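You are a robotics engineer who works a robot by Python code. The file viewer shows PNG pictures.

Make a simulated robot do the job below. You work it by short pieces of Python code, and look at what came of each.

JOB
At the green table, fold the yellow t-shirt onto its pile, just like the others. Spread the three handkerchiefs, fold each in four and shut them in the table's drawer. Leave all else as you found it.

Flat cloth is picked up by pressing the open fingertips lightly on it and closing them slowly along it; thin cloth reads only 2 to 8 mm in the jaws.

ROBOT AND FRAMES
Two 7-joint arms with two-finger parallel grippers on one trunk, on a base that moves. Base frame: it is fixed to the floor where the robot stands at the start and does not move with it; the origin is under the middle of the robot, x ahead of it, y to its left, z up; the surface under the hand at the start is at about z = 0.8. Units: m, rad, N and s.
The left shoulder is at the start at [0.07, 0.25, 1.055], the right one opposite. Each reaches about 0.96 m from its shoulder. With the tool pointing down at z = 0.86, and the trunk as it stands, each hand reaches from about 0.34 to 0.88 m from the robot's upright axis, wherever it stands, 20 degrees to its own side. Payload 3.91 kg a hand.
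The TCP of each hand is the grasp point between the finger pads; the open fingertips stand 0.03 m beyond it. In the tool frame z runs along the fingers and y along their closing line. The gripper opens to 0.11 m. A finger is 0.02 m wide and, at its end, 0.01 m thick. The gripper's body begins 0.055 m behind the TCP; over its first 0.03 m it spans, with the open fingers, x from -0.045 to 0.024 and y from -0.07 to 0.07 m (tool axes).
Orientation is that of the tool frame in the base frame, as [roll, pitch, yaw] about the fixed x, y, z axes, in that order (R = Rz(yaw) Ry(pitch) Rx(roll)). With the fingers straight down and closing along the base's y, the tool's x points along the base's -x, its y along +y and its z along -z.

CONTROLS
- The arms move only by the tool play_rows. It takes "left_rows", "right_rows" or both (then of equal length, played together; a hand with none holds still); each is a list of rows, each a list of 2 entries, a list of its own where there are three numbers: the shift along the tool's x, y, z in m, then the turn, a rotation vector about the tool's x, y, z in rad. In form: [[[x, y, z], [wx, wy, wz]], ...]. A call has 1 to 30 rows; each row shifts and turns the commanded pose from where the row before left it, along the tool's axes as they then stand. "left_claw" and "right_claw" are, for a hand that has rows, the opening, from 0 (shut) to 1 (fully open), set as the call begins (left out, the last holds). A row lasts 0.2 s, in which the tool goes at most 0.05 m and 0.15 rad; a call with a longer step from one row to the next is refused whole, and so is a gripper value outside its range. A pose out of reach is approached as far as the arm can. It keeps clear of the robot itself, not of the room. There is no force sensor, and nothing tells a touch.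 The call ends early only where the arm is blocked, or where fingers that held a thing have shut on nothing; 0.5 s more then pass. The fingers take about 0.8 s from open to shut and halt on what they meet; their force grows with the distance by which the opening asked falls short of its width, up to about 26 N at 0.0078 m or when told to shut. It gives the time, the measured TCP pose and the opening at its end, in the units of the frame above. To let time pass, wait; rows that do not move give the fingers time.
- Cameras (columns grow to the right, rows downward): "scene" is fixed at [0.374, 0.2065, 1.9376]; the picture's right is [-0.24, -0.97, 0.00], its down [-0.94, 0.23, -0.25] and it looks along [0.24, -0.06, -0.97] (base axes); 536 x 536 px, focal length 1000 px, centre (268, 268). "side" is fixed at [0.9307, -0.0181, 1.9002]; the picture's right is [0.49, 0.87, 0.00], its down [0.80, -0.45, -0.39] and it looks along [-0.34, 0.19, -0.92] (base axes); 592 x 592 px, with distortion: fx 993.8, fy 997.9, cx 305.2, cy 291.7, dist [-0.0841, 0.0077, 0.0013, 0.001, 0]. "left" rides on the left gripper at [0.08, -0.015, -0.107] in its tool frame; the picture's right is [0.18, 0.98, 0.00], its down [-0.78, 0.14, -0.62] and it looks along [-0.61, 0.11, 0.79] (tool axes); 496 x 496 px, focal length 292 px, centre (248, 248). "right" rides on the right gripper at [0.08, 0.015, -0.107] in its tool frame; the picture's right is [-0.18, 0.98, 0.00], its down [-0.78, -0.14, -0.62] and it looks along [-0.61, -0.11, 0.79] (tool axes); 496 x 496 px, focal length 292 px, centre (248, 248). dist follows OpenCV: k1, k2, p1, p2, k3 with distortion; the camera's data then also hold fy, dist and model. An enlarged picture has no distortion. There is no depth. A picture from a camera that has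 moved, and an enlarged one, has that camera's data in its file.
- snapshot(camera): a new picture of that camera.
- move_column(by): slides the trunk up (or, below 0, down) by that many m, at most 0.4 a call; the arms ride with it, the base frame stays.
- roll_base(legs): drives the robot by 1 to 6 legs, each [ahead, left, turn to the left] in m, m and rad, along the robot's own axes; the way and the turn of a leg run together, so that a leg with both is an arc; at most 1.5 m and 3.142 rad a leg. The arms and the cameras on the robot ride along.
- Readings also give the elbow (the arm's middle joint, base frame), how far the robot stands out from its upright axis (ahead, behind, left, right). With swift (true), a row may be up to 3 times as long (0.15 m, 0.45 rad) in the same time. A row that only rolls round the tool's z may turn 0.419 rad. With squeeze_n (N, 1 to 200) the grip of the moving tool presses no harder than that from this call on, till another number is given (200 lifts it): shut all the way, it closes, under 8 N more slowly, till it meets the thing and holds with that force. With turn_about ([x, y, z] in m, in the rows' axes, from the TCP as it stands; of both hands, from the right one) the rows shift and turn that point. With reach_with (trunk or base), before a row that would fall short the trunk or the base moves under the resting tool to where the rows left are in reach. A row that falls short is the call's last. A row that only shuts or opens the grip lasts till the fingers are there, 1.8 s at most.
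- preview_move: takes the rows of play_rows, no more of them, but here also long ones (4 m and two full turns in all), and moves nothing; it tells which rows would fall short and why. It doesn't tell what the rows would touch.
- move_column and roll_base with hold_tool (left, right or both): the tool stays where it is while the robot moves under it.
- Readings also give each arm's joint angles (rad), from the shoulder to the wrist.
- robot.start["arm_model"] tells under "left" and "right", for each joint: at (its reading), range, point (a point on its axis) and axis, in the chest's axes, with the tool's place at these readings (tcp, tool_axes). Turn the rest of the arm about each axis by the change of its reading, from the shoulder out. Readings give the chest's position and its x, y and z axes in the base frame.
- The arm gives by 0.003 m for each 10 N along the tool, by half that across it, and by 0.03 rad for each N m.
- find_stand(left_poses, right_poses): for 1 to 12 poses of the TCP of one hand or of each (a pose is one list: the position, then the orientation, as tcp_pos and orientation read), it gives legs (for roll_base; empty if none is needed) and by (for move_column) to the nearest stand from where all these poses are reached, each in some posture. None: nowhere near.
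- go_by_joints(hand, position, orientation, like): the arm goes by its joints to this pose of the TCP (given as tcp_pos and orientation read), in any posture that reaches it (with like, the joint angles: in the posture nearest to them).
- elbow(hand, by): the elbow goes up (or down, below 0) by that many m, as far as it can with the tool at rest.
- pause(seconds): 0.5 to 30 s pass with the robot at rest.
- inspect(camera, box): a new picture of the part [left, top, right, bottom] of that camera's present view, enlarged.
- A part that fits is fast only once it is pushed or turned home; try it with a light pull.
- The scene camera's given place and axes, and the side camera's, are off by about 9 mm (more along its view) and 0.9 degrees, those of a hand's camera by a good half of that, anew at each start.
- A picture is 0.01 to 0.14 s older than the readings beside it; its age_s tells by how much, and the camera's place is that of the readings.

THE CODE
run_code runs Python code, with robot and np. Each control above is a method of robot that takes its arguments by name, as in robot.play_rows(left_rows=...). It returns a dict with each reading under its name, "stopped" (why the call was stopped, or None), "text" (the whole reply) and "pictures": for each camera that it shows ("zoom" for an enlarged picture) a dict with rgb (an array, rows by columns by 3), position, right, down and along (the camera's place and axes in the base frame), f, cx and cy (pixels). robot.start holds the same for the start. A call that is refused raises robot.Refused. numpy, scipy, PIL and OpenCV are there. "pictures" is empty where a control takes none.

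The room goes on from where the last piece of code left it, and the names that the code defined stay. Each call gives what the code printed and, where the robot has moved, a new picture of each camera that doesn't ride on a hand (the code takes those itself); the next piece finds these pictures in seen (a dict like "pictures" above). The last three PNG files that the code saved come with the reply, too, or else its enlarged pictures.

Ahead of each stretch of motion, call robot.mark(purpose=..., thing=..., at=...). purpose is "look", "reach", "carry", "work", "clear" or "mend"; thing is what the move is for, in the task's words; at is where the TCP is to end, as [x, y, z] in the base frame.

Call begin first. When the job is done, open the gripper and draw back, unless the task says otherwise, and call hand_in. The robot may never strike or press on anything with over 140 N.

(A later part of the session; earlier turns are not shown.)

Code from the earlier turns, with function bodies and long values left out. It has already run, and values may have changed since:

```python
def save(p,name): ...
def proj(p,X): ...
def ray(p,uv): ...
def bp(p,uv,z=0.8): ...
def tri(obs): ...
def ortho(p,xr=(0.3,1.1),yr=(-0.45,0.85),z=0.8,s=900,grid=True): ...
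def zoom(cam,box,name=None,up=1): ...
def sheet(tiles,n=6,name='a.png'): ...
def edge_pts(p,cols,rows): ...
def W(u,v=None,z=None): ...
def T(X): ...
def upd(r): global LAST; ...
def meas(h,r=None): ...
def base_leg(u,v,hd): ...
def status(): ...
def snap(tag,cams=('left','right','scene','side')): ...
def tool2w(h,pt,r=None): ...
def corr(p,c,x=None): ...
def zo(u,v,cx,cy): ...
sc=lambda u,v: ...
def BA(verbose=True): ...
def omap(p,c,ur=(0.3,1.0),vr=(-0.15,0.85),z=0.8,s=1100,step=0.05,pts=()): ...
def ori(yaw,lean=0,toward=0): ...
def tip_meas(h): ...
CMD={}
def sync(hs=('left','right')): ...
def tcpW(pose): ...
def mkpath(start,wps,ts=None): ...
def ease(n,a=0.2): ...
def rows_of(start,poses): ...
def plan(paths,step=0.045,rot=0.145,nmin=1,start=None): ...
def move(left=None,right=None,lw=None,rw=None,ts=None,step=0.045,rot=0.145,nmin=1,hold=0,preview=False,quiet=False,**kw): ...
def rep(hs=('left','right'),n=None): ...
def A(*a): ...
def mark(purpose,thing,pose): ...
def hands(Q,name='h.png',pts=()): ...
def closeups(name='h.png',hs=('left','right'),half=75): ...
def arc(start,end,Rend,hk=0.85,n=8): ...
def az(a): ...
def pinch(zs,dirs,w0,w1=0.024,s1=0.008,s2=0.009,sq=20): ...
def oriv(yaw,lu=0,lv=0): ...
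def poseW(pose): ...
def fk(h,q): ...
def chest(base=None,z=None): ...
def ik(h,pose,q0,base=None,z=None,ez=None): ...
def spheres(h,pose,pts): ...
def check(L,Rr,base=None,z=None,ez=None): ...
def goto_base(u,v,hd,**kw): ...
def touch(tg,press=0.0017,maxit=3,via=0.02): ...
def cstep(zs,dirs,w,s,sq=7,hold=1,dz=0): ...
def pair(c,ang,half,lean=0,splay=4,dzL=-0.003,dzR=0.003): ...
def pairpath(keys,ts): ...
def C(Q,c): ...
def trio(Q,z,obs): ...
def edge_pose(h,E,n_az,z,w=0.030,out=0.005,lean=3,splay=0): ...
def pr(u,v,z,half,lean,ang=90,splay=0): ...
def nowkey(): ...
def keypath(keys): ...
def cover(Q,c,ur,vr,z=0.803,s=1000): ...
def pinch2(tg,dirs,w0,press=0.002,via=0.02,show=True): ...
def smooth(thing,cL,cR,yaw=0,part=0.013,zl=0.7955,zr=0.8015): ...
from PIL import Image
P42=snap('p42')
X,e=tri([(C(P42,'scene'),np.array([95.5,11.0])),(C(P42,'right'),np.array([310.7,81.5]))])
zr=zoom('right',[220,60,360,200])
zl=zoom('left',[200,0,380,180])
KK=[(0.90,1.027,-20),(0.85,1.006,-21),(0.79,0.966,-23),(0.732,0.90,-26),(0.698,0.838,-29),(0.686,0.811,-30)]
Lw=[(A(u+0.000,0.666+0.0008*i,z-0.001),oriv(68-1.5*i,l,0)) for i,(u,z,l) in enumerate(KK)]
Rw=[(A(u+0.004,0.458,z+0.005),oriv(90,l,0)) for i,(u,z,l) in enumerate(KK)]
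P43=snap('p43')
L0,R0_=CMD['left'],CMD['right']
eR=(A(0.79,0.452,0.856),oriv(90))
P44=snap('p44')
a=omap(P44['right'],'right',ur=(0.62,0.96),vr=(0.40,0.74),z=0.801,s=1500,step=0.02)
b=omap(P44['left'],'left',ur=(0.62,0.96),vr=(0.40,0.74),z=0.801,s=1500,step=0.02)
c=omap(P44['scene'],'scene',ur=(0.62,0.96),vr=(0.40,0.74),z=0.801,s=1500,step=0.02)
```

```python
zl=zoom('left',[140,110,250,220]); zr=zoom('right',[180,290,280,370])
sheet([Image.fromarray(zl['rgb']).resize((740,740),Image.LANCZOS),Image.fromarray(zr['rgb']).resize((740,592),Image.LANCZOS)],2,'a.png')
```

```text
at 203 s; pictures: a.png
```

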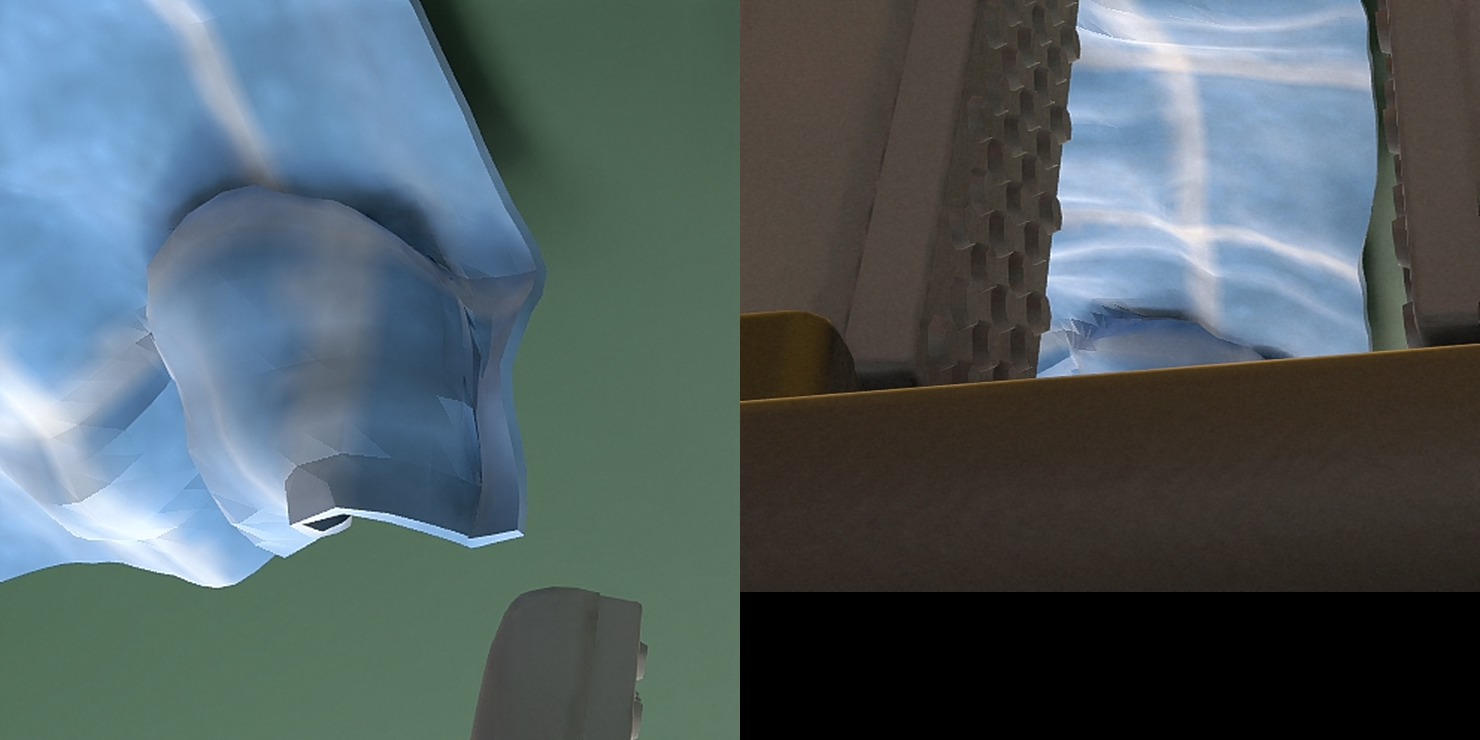

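```python
smooth('blue handkerchief',(0.80,0.648),(0.802,0.456),yaw=0,part=0.014)
P45=snap('p45'); hands(P45,'h.png')
a=omap(P45['right'],'right',ur=(0.62,0.96),vr=(0.38,0.72),z=0.801,s=1500,step=0.02)
b=omap(P45['left'],'left',ur=(0.62,0.96),vr=(0.38,0.72),z=0.801,s=1500,step=0.02)
c=omap(P45['scene'],'scene',ur=(0.62,0.96),vr=(0.38,0.72),z=0.801,s=1500,step=0.02)
sheet([b,a,c],3,'a.png')
```

```text
touch {'left': (0.7958, 0.3), 'right': (0.8038, 2.3)}
touch {'left': (0.7955, 3.0), 'right': (0.8038, 2.3)}
left tip [0.8007 0.6612 0.7959] err mm [ 0.7 -0.8  2.1] rot [-0.   0.2  0.1] w 0.11 q [ 1.72  0.4  -1.92  1.31  1.79 -1.33 -0.71]
right tip [0.803  0.4426 0.8041] err mm [1.  0.6 2. ] rot [ 0.2 -0.4  0.1] w 0.1098 q [ 1.7   0.34 -1.85  1.27  1.75 -1.37 -0.68]
rows 5 t 211.1 chest z 1.0519
at 211 s; pictures: scene, side, h.png, a.png
```

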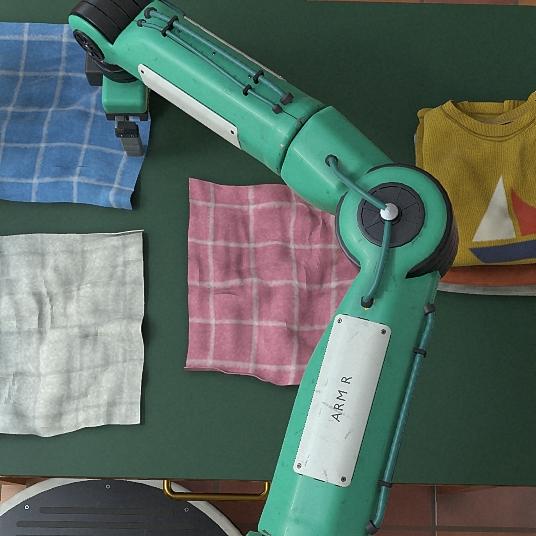

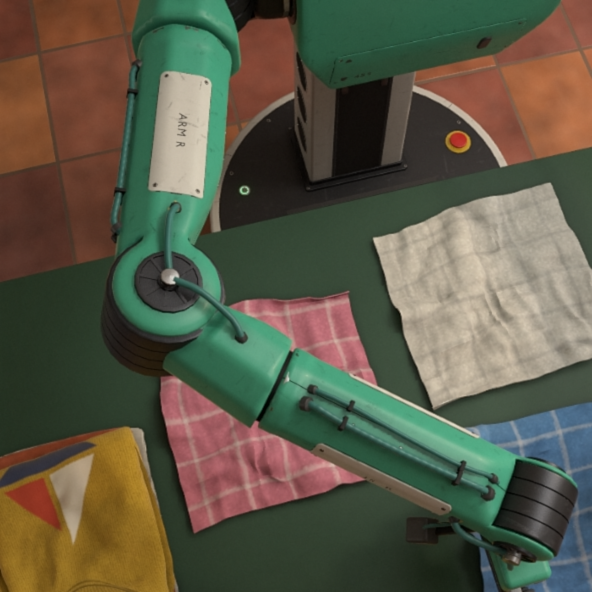

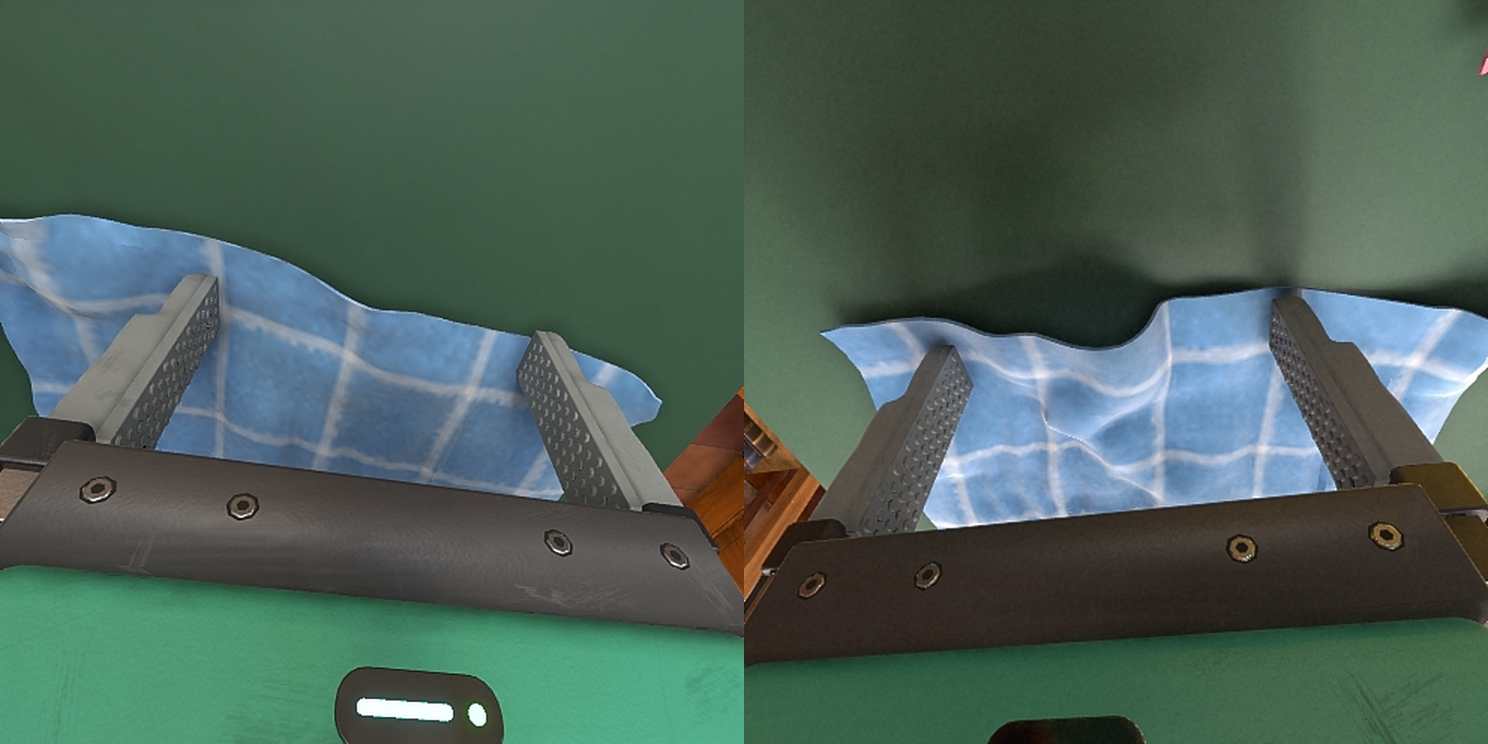

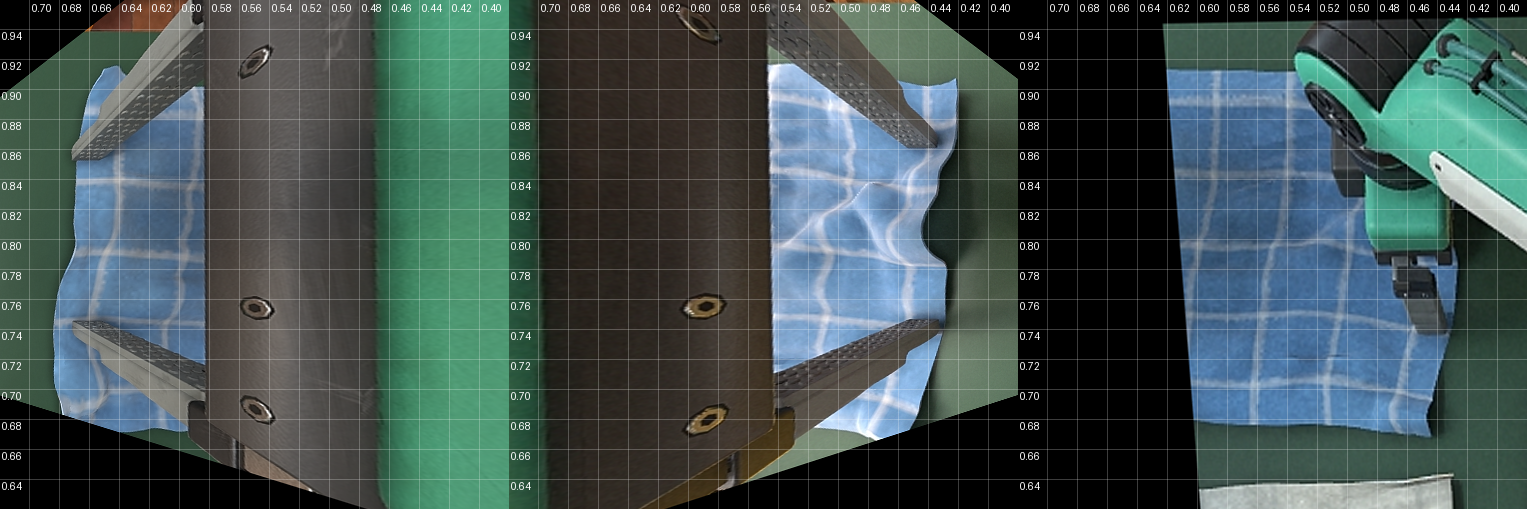

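```python
eL=(A(0.872,0.652,0.885),oriv(-90)); eR=(A(0.875,0.44,0.891),oriv(90))
mark('clear','blue handkerchief',eR)
move(left=[(CMD['left'][0]+A(0.002,0,0.04),None),eL],right=[(CMD['right'][0]+A(0.002,0,0.04),None),eR],ts=[0,0.4,1],nmin=5,quiet=True)
rep()
P46=snap('p46'); hands(P46,'h.png')
a=omap(P46['right'],'right',ur=(0.62,0.96),vr=(0.38,0.72),z=0.801,s=1500,step=0.02)
b=omap(P46['left'],'left',ur=(0.62,0.96),vr=(0.38,0.72),z=0.801,s=1500,step=0.02)
c=omap(P46['scene'],'scene',ur=(0.62,0.96),vr=(0.38,0.72),z=0.801,s=1500,step=0.02)
sheet([b,a,c],3,'a.png')
```

```text
left tip [0.8724 0.6519 0.8854] err mm [ 0.4 -0.1  0.4] rot [ 0.2  0.1 -0.1] w 0.11 q [ 1.78  0.24 -1.86  0.92  1.87 -1.5  -0.92]
right tip [0.8754 0.4383 0.8912] err mm [ 0.4 -1.7  0.2] rot [0.1 0.2 0. ] w 0.1098 q [ 1.76  0.18 -1.8   0.86  1.84 -1.54 -0.92]
rows None t 212.6 chest z 1.0525
at 213 s; pictures: scene, side, h.png, a.png
```

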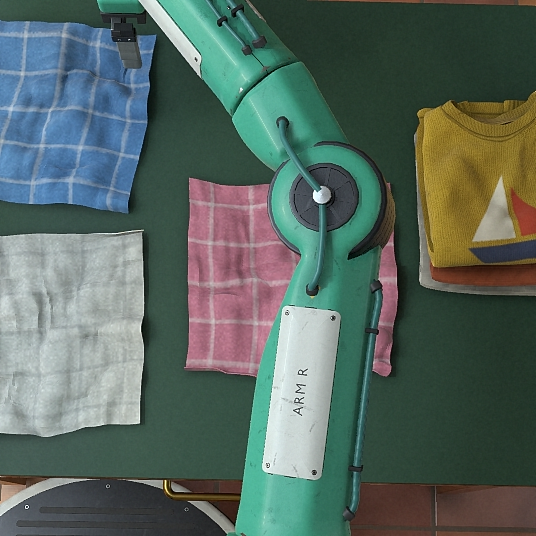

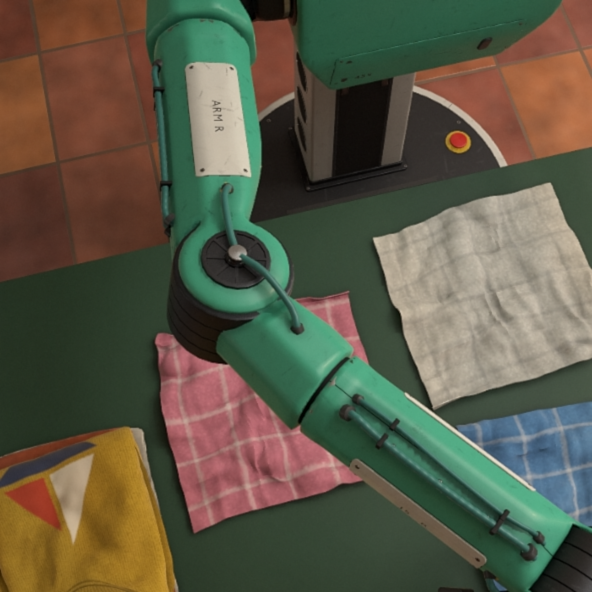

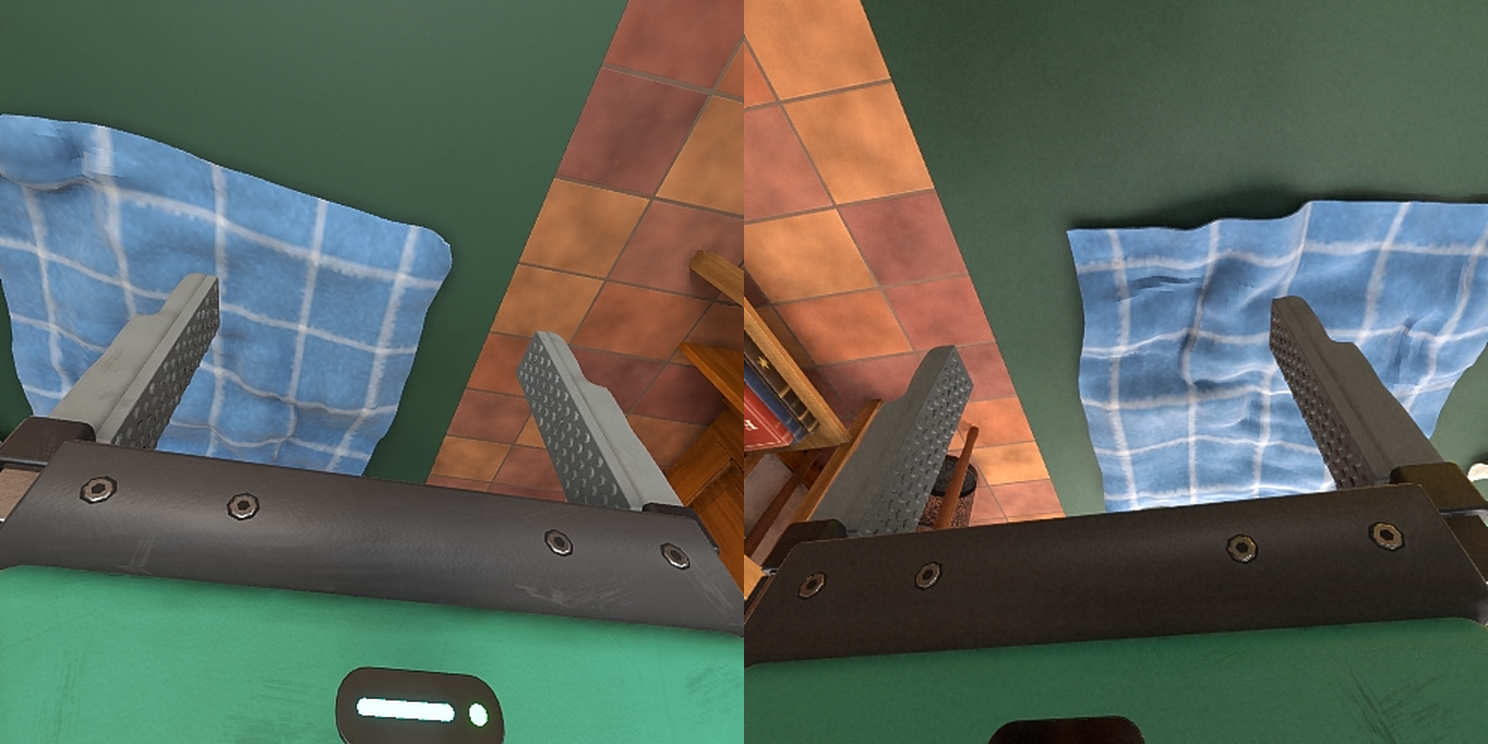

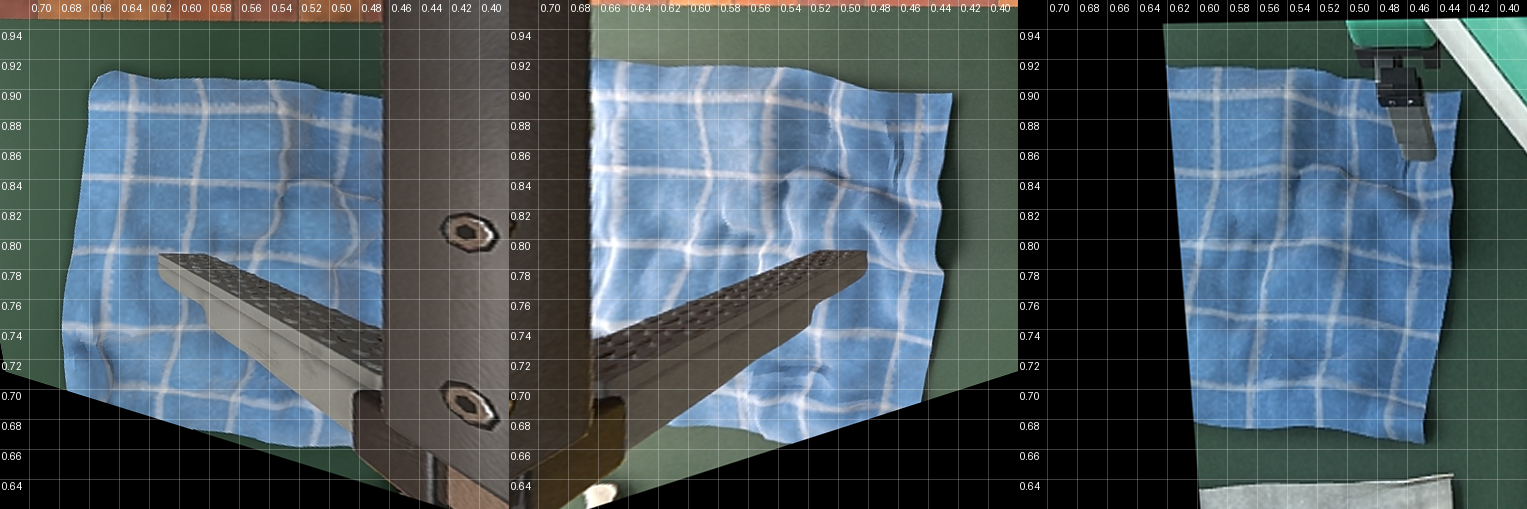

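```python
gL=edge_pose('left',(0.912,0.644),-3,0.7935,w=0.036,out=0.008,lean=0)
gR=edge_pose('right',(0.897,0.438),-3,0.802,w=0.036,out=0.008,lean=0)
print(gL[0],gR[0]); check([gL],[gR])
upd(robot.pause(seconds=1.0))
mark('reach','blue handkerchief',gR)
move(left=[(gL[0]+A(0,0,0.035),gL[1])],right=[(gR[0]+A(0,0,0.035),gR[1])],lw=0.036,rw=0.036,nmin=4,squeeze_n=200,quiet=True)
zs=touch({'left':gL,'right':gR},press=0.002)
closeups('h.png',half=90); rep()
```

```text
[0.9020137  0.64452336 0.7935    ] [0.8870137  0.43852336 0.802     ]
[0.902 0.645 0.794] clr 0.091 11 11 err 0.000 0.000 [ 1.8  0.  -2.5  0.7  2.5 -1.2 -1.2] [ 1.8  0.  -2.3  0.8  2.3 -1.3 -1. ]
touch {'left': (0.7948, 1.3), 'right': (0.804, 2.0)}
left tip [0.9028 0.6446 0.7948] err mm [0.8 0.1 1.3] rot [ 0.2 -0.2 -0.3] w 0.0361 q [ 1.62  0.13 -1.88  0.69  1.83 -1.41 -1.09]
right tip [0.8875 0.4378 0.804 ] err mm [ 0.4 -0.7  2. ] rot [0.  0.2 0.1] w 0.0361 q [ 1.62  0.15 -1.83  0.78  1.79 -1.44 -0.92]
rows None t 216.7 chest z 1.0568
at 217 s; pictures: scene, side, h.png
```

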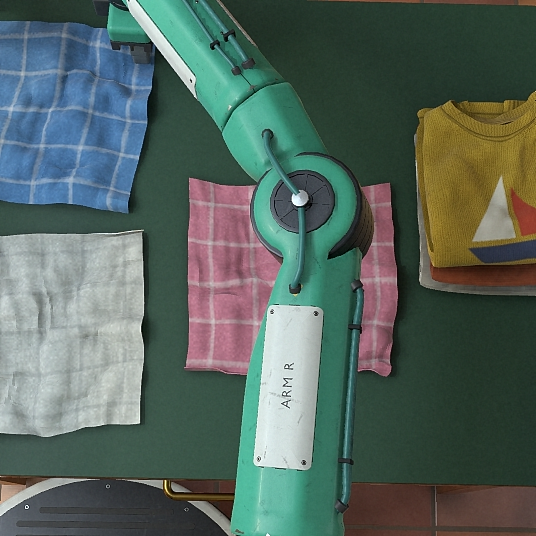

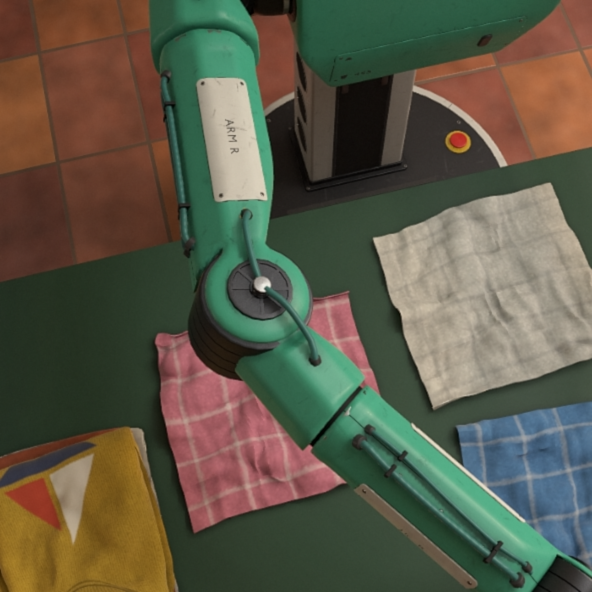

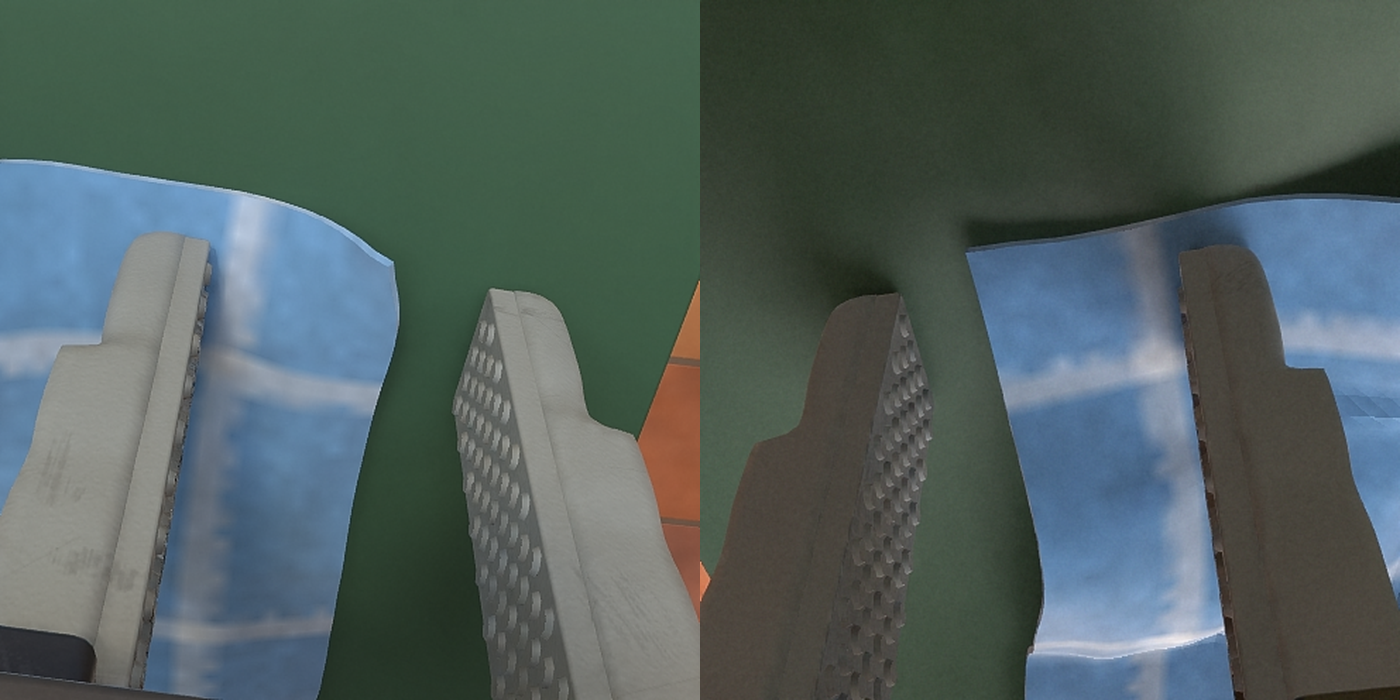

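```python
dirs={'left':az(177),'right':az(177)}
cstep(zs,dirs,0.017,0.0068)
cstep(zs,dirs,0.0,0.0068,sq=20,hold=3,dz=0.0003)
closeups('h.png',('left','right'),90); rep()
```

```text
w {'left': 0.0189, 'right': 0.0187} dz {'left': 1.7, 'right': 2.0}
w {'left': 0.0025, 'right': 0.0023} dz {'left': 1.4, 'right': 2.1}
left tip [0.8897 0.6451 0.7945] err mm [ 1.3 -0.1  1.4] rot [ 0.2 -0.1  0.1] w 0.0025 q [ 1.63  0.17 -1.88  0.8   1.82 -1.4  -1.02]
right tip [0.8735 0.4386 0.8044] err mm [ 0.1 -0.6  2.1] rot [-0.1  0.2  0.2] w 0.0023 q [ 1.64  0.19 -1.83  0.87  1.78 -1.43 -0.86]
rows None t 219.1 chest z 1.0566
at 219 s; pictures: scene, side, h.png
```

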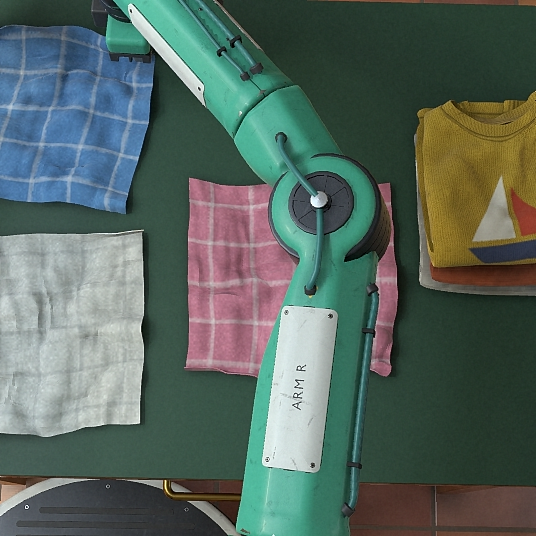

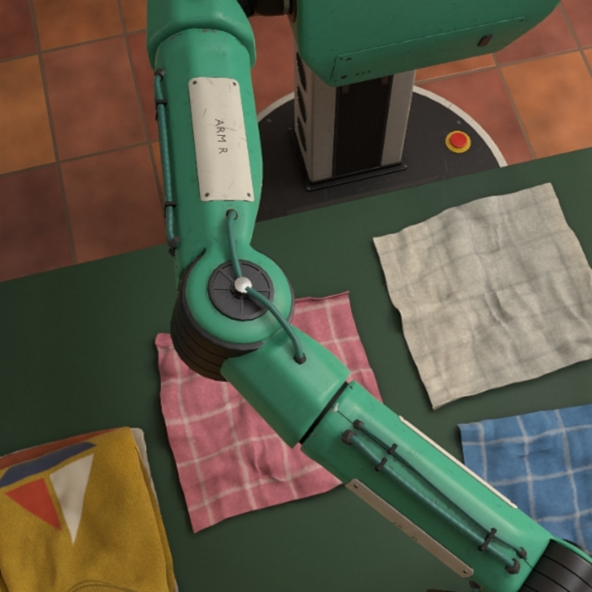

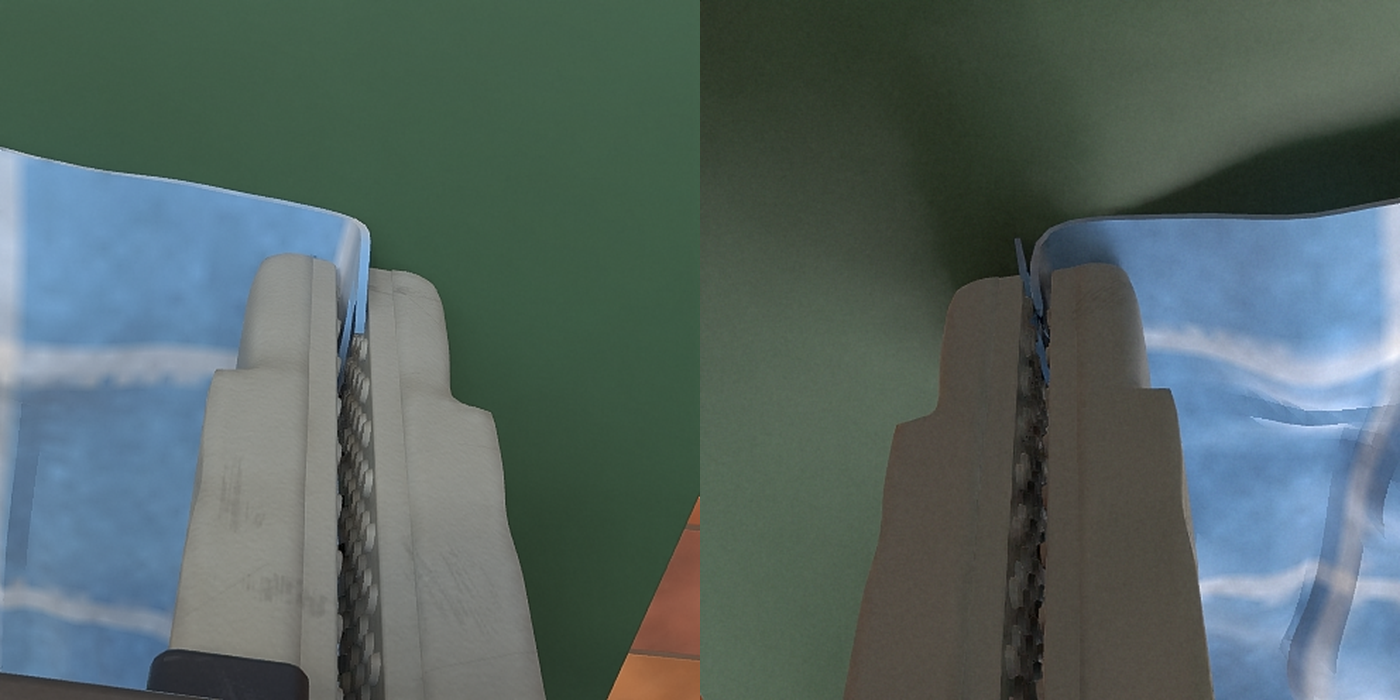

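```python
eL=(A(0.703,0.667,0.818),oriv(-94,-30,0)); eR=(A(0.694,0.464,0.824),oriv(86,-30,0))
fL=arc(CMD['left'],eL[0],eL[1],hk=0.8); fR=arc(CMD['right'],eR[0],eR[1],hk=0.8)
check([fL(t) for t in(0.3,0.6,1)],[fR(t) for t in(0.3,0.6,1)])
mark('work','blue handkerchief',eR)
move(left=fL,right=fR,step=0.03)
P47=snap('p47'); hands(P47,'h.png')
a=omap(P47['right'],'right',ur=(0.60,0.90),vr=(0.40,0.74),z=0.801,s=1500,step=0.02)
b=omap(P47['left'],'left',ur=(0.60,0.90),vr=(0.40,0.74),z=0.801,s=1500,step=0.02)
c=omap(P47['scene'],'scene',ur=(0.60,0.90),vr=(0.40,0.74),z=0.801,s=1500,step=0.02)
sheet([b,a,c],3,'a.png')
```

```text
[0.846 0.65  0.859] clr 0.090 11 11 err 0.000 0.000 [ 1.8  0.4 -1.9  1.2  1.7 -1.3 -0.8] [ 1.8  0.3 -1.8  1.3  1.7 -1.3 -0.6]
[0.77  0.659 0.88 ] clr 0.088 11 11 err 0.000 0.000 [ 1.8  0.6 -1.8  1.7  1.4 -1.3 -0.5] [ 1.8  0.5 -1.7  1.7  1.4 -1.4 -0.3]
[0.703 0.667 0.818] clr 0.087 11 11 err 0.000 0.000 [ 1.8  0.6 -2.   2.   1.1 -1.2 -0.1] [ 1.8  0.5 -1.9  2.   1.1 -1.3  0.1]
left tip [0.7031 0.6676 0.8171] err mm [ 0.1  0.6 -0.9] rot [ 0.  -0.1 -0. ] w 0.0025 q [ 1.87  0.61 -2.06  2.05  1.08 -1.14 -0.04]
right tip [0.693  0.463  0.8242] err mm [-1.  -1.   0.2] rot [0.2 0.  0.2] w 0.0021 q [ 1.84  0.48 -1.98  2.02  1.1  -1.21  0.17]
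rows 12 t 222.1 chest z 1.056
at 222 s; pictures: scene, side, h.png, a.png
```

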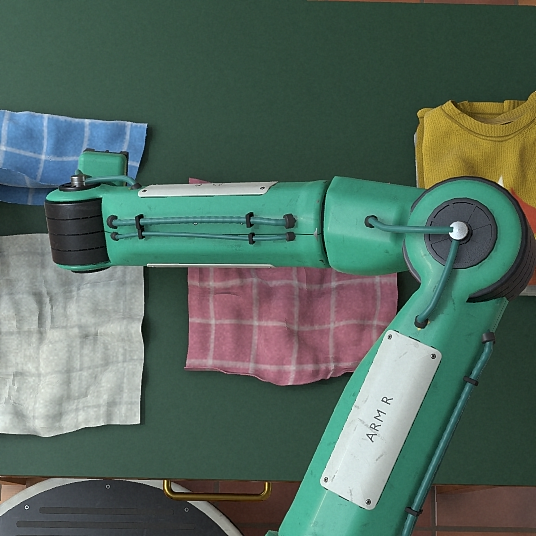

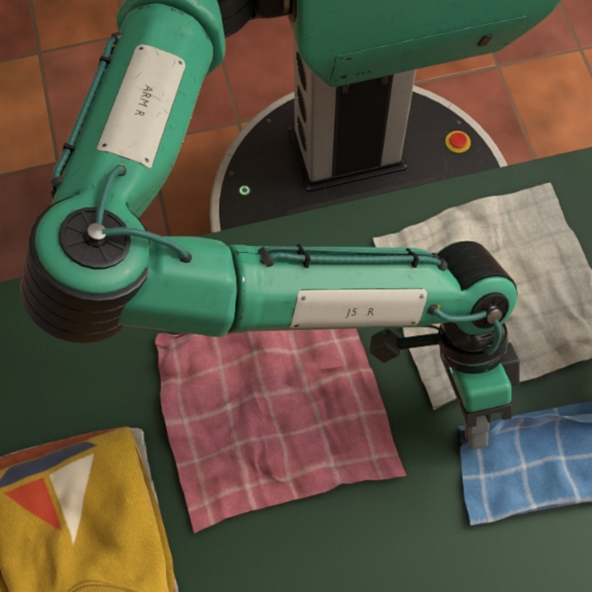

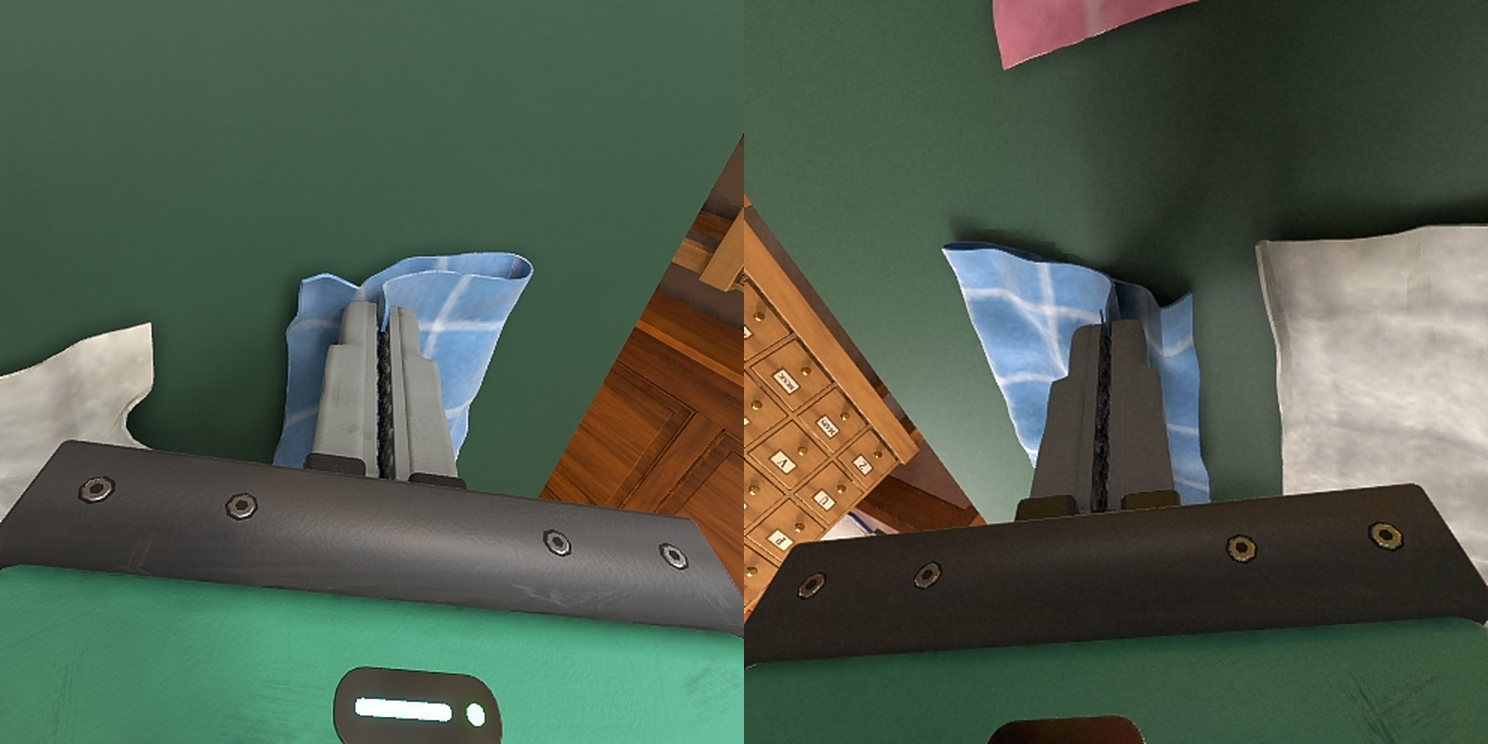

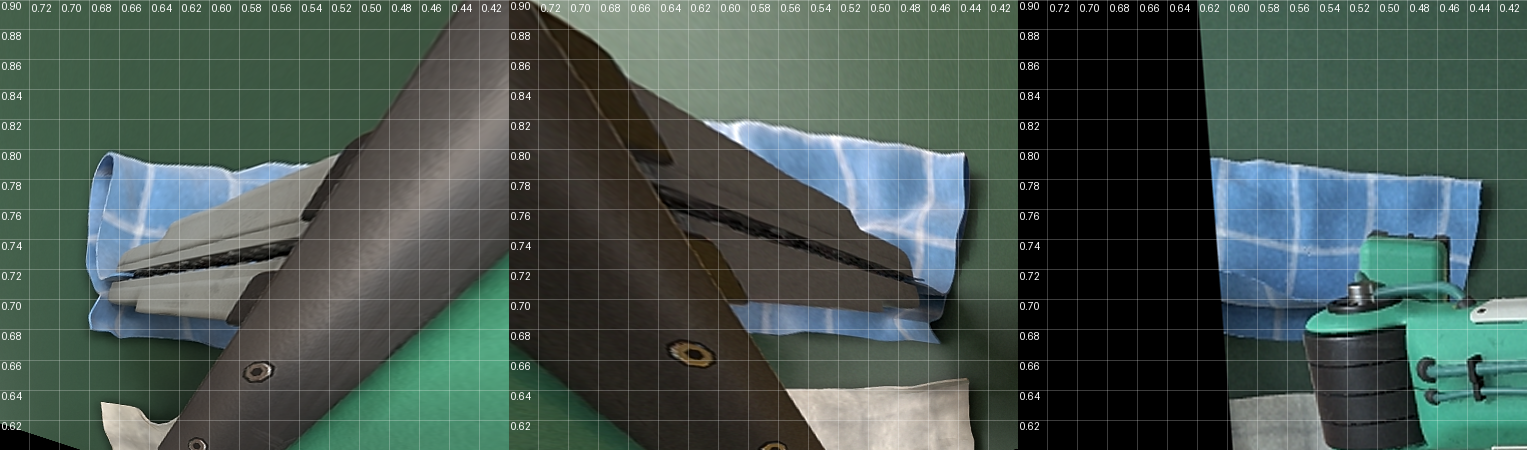

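```python
L0,R0_=CMD['left'],CMD['right']; f=az(176)
def rel(p,f,a,z,side=A(0,0,0)): return p[0]+f*a+A(0,0,z)+side
eL=(rel(L0,f,0.05,0.06),oriv(-80,-18,0)); eR=(rel(R0_,f,0.05,0.06),oriv(86,-18,0))
move(left=[(rel(L0,f,0.004,-0.003),None)],right=[(rel(R0_,f,0.004,-0.005),None)],quiet=True)
mark('clear','blue handkerchief',eR)
move(left=[(rel(L0,f,0.012,-0.002),None)],right=[(rel(R0_,f,0.012,-0.004),None)],lw=0.02,rw=0.02,nmin=2,squeeze_n=200,quiet=True)
move(left=[(rel(L0,f,0.040,0.0),None),eL],right=[(rel(R0_,f,0.040,-0.002),None),eR],ts=[0,0.5,1],nmin=5)
P48=snap('p48'); hands(P48,'h.png')
def tri3(Q,ur,vr,z=0.803,s=1500,cams=('left','right','scene'),name='a.png',pts=()):
    sheet([omap(Q[c],c,ur=ur,vr=vr,z=z,s=s,step=0.02,pts=pts) for c in cams],len(cams),name)
tri3(P48,(0.60,0.90),(0.40,0.74))
```

```text
left tip [0.6535 0.6707 0.8774] err mm [ 0.4  0.3 -0.6] rot [ 0.1  0.1 -0.1] w 0.0206 q [ 1.97  0.66 -1.94  2.08  1.46 -1.26  0.03]
right tip [0.6444 0.4662 0.8843] err mm [ 0.2 -1.3  0.3] rot [0.3 0.1 0.1] w 0.0202 q [ 1.93  0.5  -1.86  2.03  1.48 -1.31  0.03]
rows 6 t 225.3 chest z 1.056
at 225 s; pictures: scene, side, h.png, a.png
```

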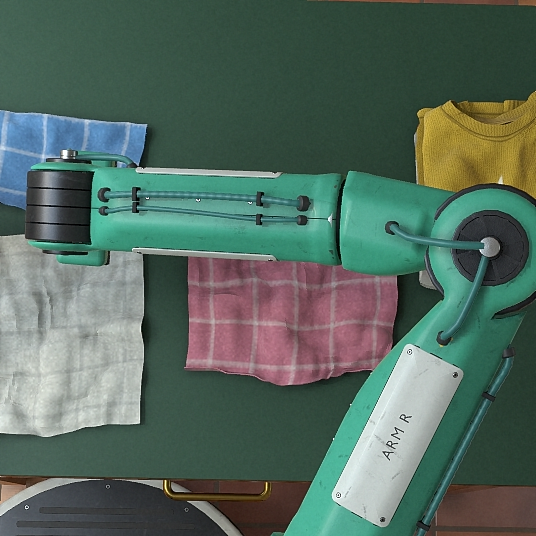

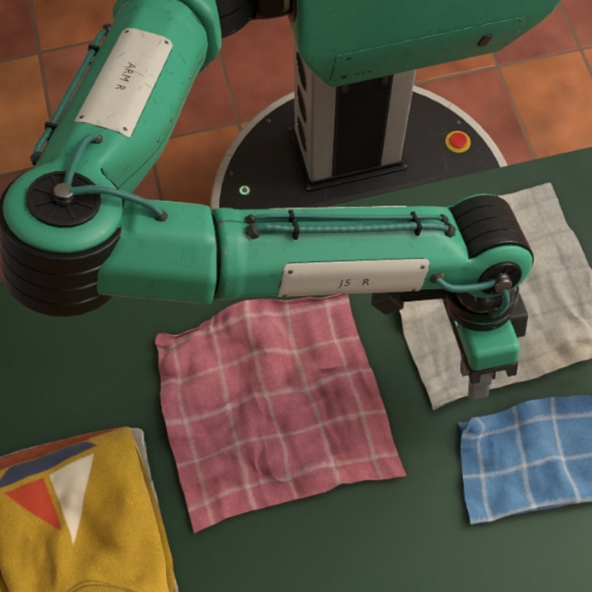

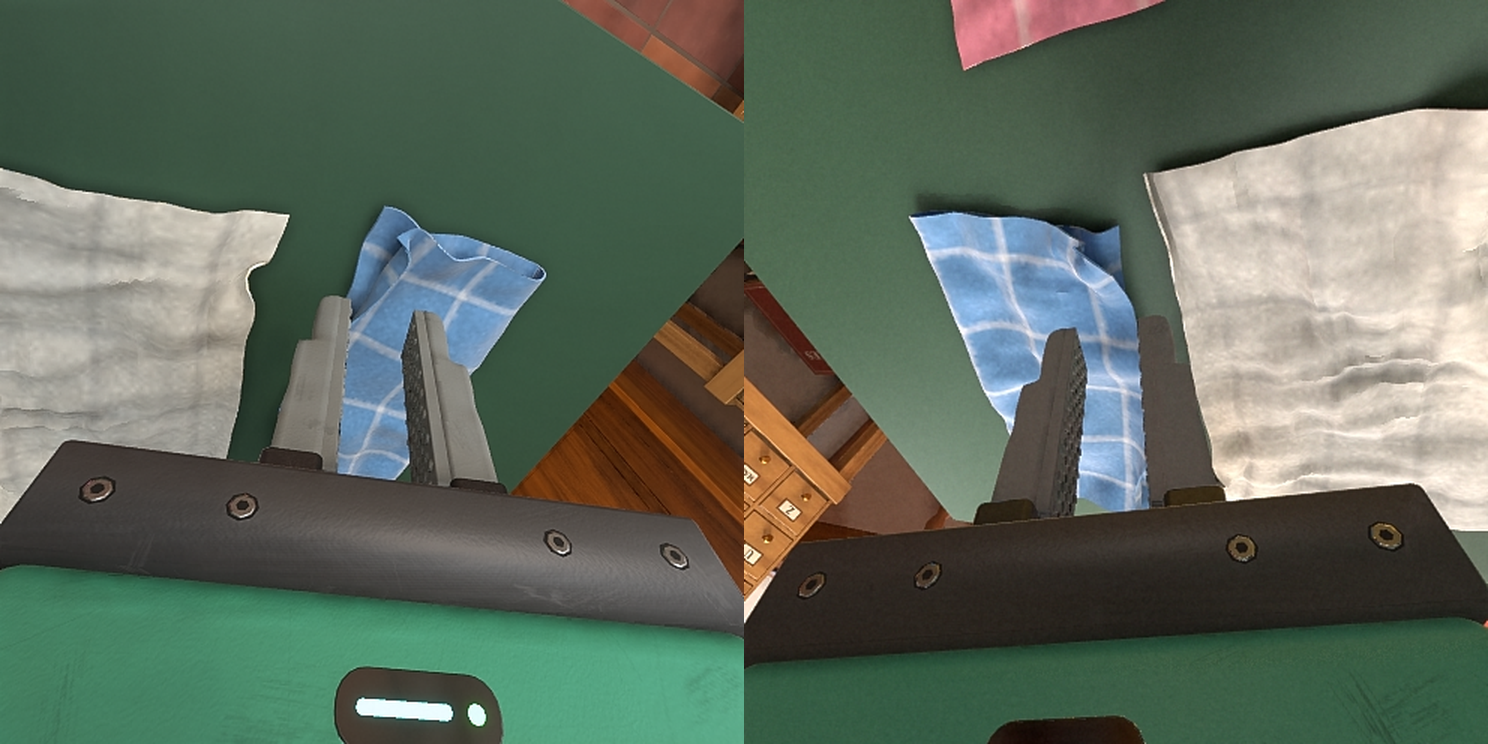

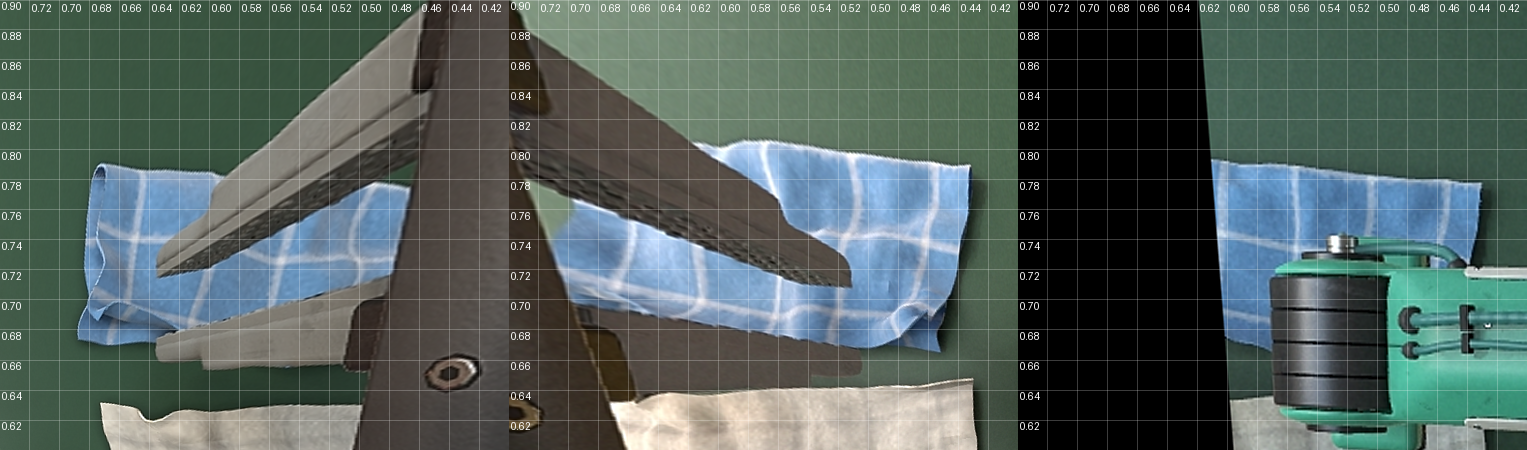

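```python
zl=zoom('left',[225,115,375,265]); zr=zoom('right',[160,110,290,240]); zs_=zoom('side',[445,385,592,532])
sheet([Image.fromarray(z['rgb']).resize((620,620),Image.LANCZOS) for z in (zl,zr,zs_)],3,'a.png')
```

```text
at 225 s; pictures: a.png
```

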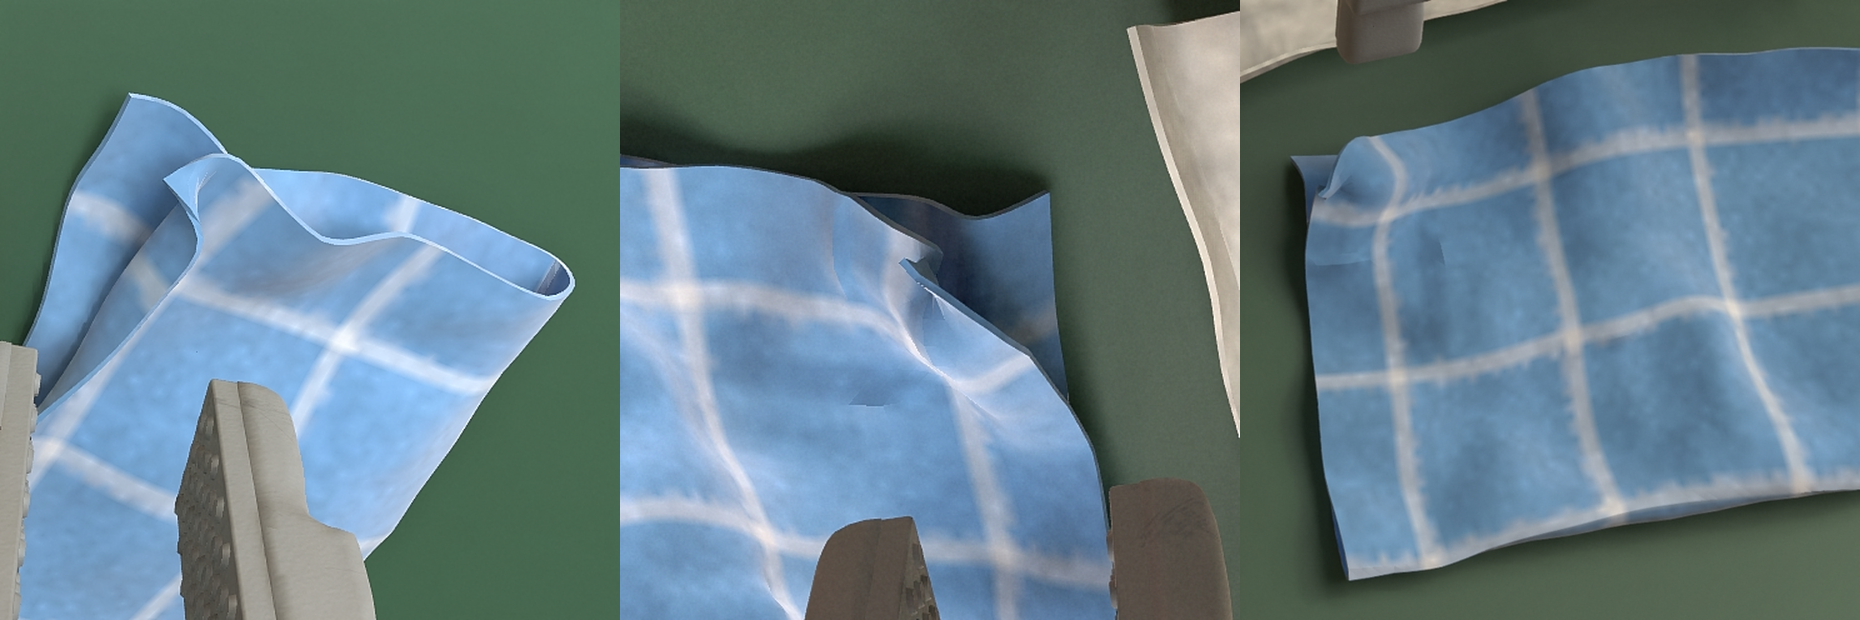

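```python
def end_pose(E,n_az,z,w=0.038,out=0.008,yaw=None):
    """closing along the normal n_az (about +-90), camera toward the robot"""
    n=az(n_az); c=A(E[0],E[1],z)-n*(w/2-out)
    d=(n_az%180)-90 if yaw is None else yaw
    return (c,oriv(d))
g=end_pose((0.737,0.682),84,0.8025)
idleL=(A(0.60,0.83,0.90),oriv(-90))
e=(A(0.727,0.470,0.83),oriv(-6,-3,-30))
print(g[0])
check([CMD['left'],idleL,idleL,idleL],[CMD['right'],(g[0]+A(0,0,0.04),g[1]),g,e])
print([ (j['range']) for j in robot.start['arm_model']['right']['joints']] if isinstance(robot.start['arm_model']['right'],dict) and 'joints' in robot.start['arm_model']['right'] else robot.start['arm_model']['right'])
```

```text
[0.73585019 0.67106026 0.8025    ]
[0.653 0.67  0.878] clr 0.087 11 11 err 0.000 0.000 [ 1.8  0.7 -1.8  2.1  1.4 -1.4  0. ] [ 1.8  0.5 -1.7  2.   1.4 -1.5  0. ]
[0.6  0.83 0.9 ] clr 0.087 15 16 err 0.000 0.000 [ 1.9  1.1 -1.8  2.1  1.8 -1.5 -0.6] [ 1.8 -0.1 -1.9  1.1  1.9 -1.4  1.2]
[0.6  0.83 0.9 ] clr 0.098 13 11 err 0.000 0.000 [ 1.9  1.1 -1.8  2.1  1.8 -1.5 -0.6] [ 1.8 -0.2 -2.   1.1  2.  -1.3  1.2]
[0.6  0.83 0.9 ] clr 0.329 15 13 err 0.000 0.000 [ 1.9  1.1 -1.8  2.1  1.8 -1.5 -0.6] [ 1.8  0.6 -2.   1.7  2.1 -0.8  0.9]
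{'at': [1.71025, 0.39462, -1.51198, 1.32785, -1.4844, 1.70623, -2.19719], 'range': [[-1.15192, 2.96706], [-0.40143, 2.56563], [-2.56563, 2.56563], [0.03491, 2.51327], [-2.86234, 2.86234], [-2.00713, 2.00713], [-3.00197, 3.00197]], 'point': [[0.0657, -0.1754, 0.0004], [0.0657, -0.251, 0.0004], [0.1753, -0.2972, 0.0162], [0.4386, -0.3865, 0.0553], [0.5232, -0.3034, 0.0741], [0.6693, -0.1017, 0.1099], [0.6702, -0.1019, 0.0549]], 'axis': [[0.0, -1.0, -0.001], [0.143, 0.001, -0.9897], [0.9136, -0.3847, 0.1316], [-0.1651, -0.0552, 0.9847], [0.5804, 0.8018, 0.1422], [-0.8087, 0.588, -0.015], [0.0164, -0.003, -0.9999]], 'slides': [False, False, False, False, False, False, False], 'tcp': [0.6724, -0.1023, -0.0801], 'tool_axes': [[-0.9999, 0.0021, -0.0164], [0.0022, 1.0, -0.0029], [0.0164, -0.003, -0.9999]]}
at 225 s; pictures: none, as the robot has not moved
```

```python
mark('reach','blue handkerchief',g)
move(left=[idleL],right=[(A(0.69,0.58,0.875),oriv(40,-8,0)),(g[0]+A(0,0,0.04),g[1])],rw=0.038,lw=0.036,squeeze_n=200)
P49=snap('p49'); hands(P49,'h.png')
tri3(P49,(0.64,0.82),(0.60,0.74),z=0.803,s=3600,cams=('left','right'),pts=[g[0]])
```

```text
left tip [0.6014 0.8303 0.9004] err mm [1.4 0.3 0.4] rot [-0.1 -0.3 -0.1] w 0.0355 q [ 2.05  1.05 -1.97  2.07  1.78 -1.48 -0.6 ]
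right tip [0.7362 0.6701 0.8429] err mm [ 0.3 -1.   0.4] rot [-0.1  0.  -0. ] w 0.0382 q [ 1.74 -0.1  -1.83  1.1   1.85 -1.41  1.25]
rows 13 t 229.1 chest z 1.0562
at 229 s; pictures: scene, side, h.png, a.png
```

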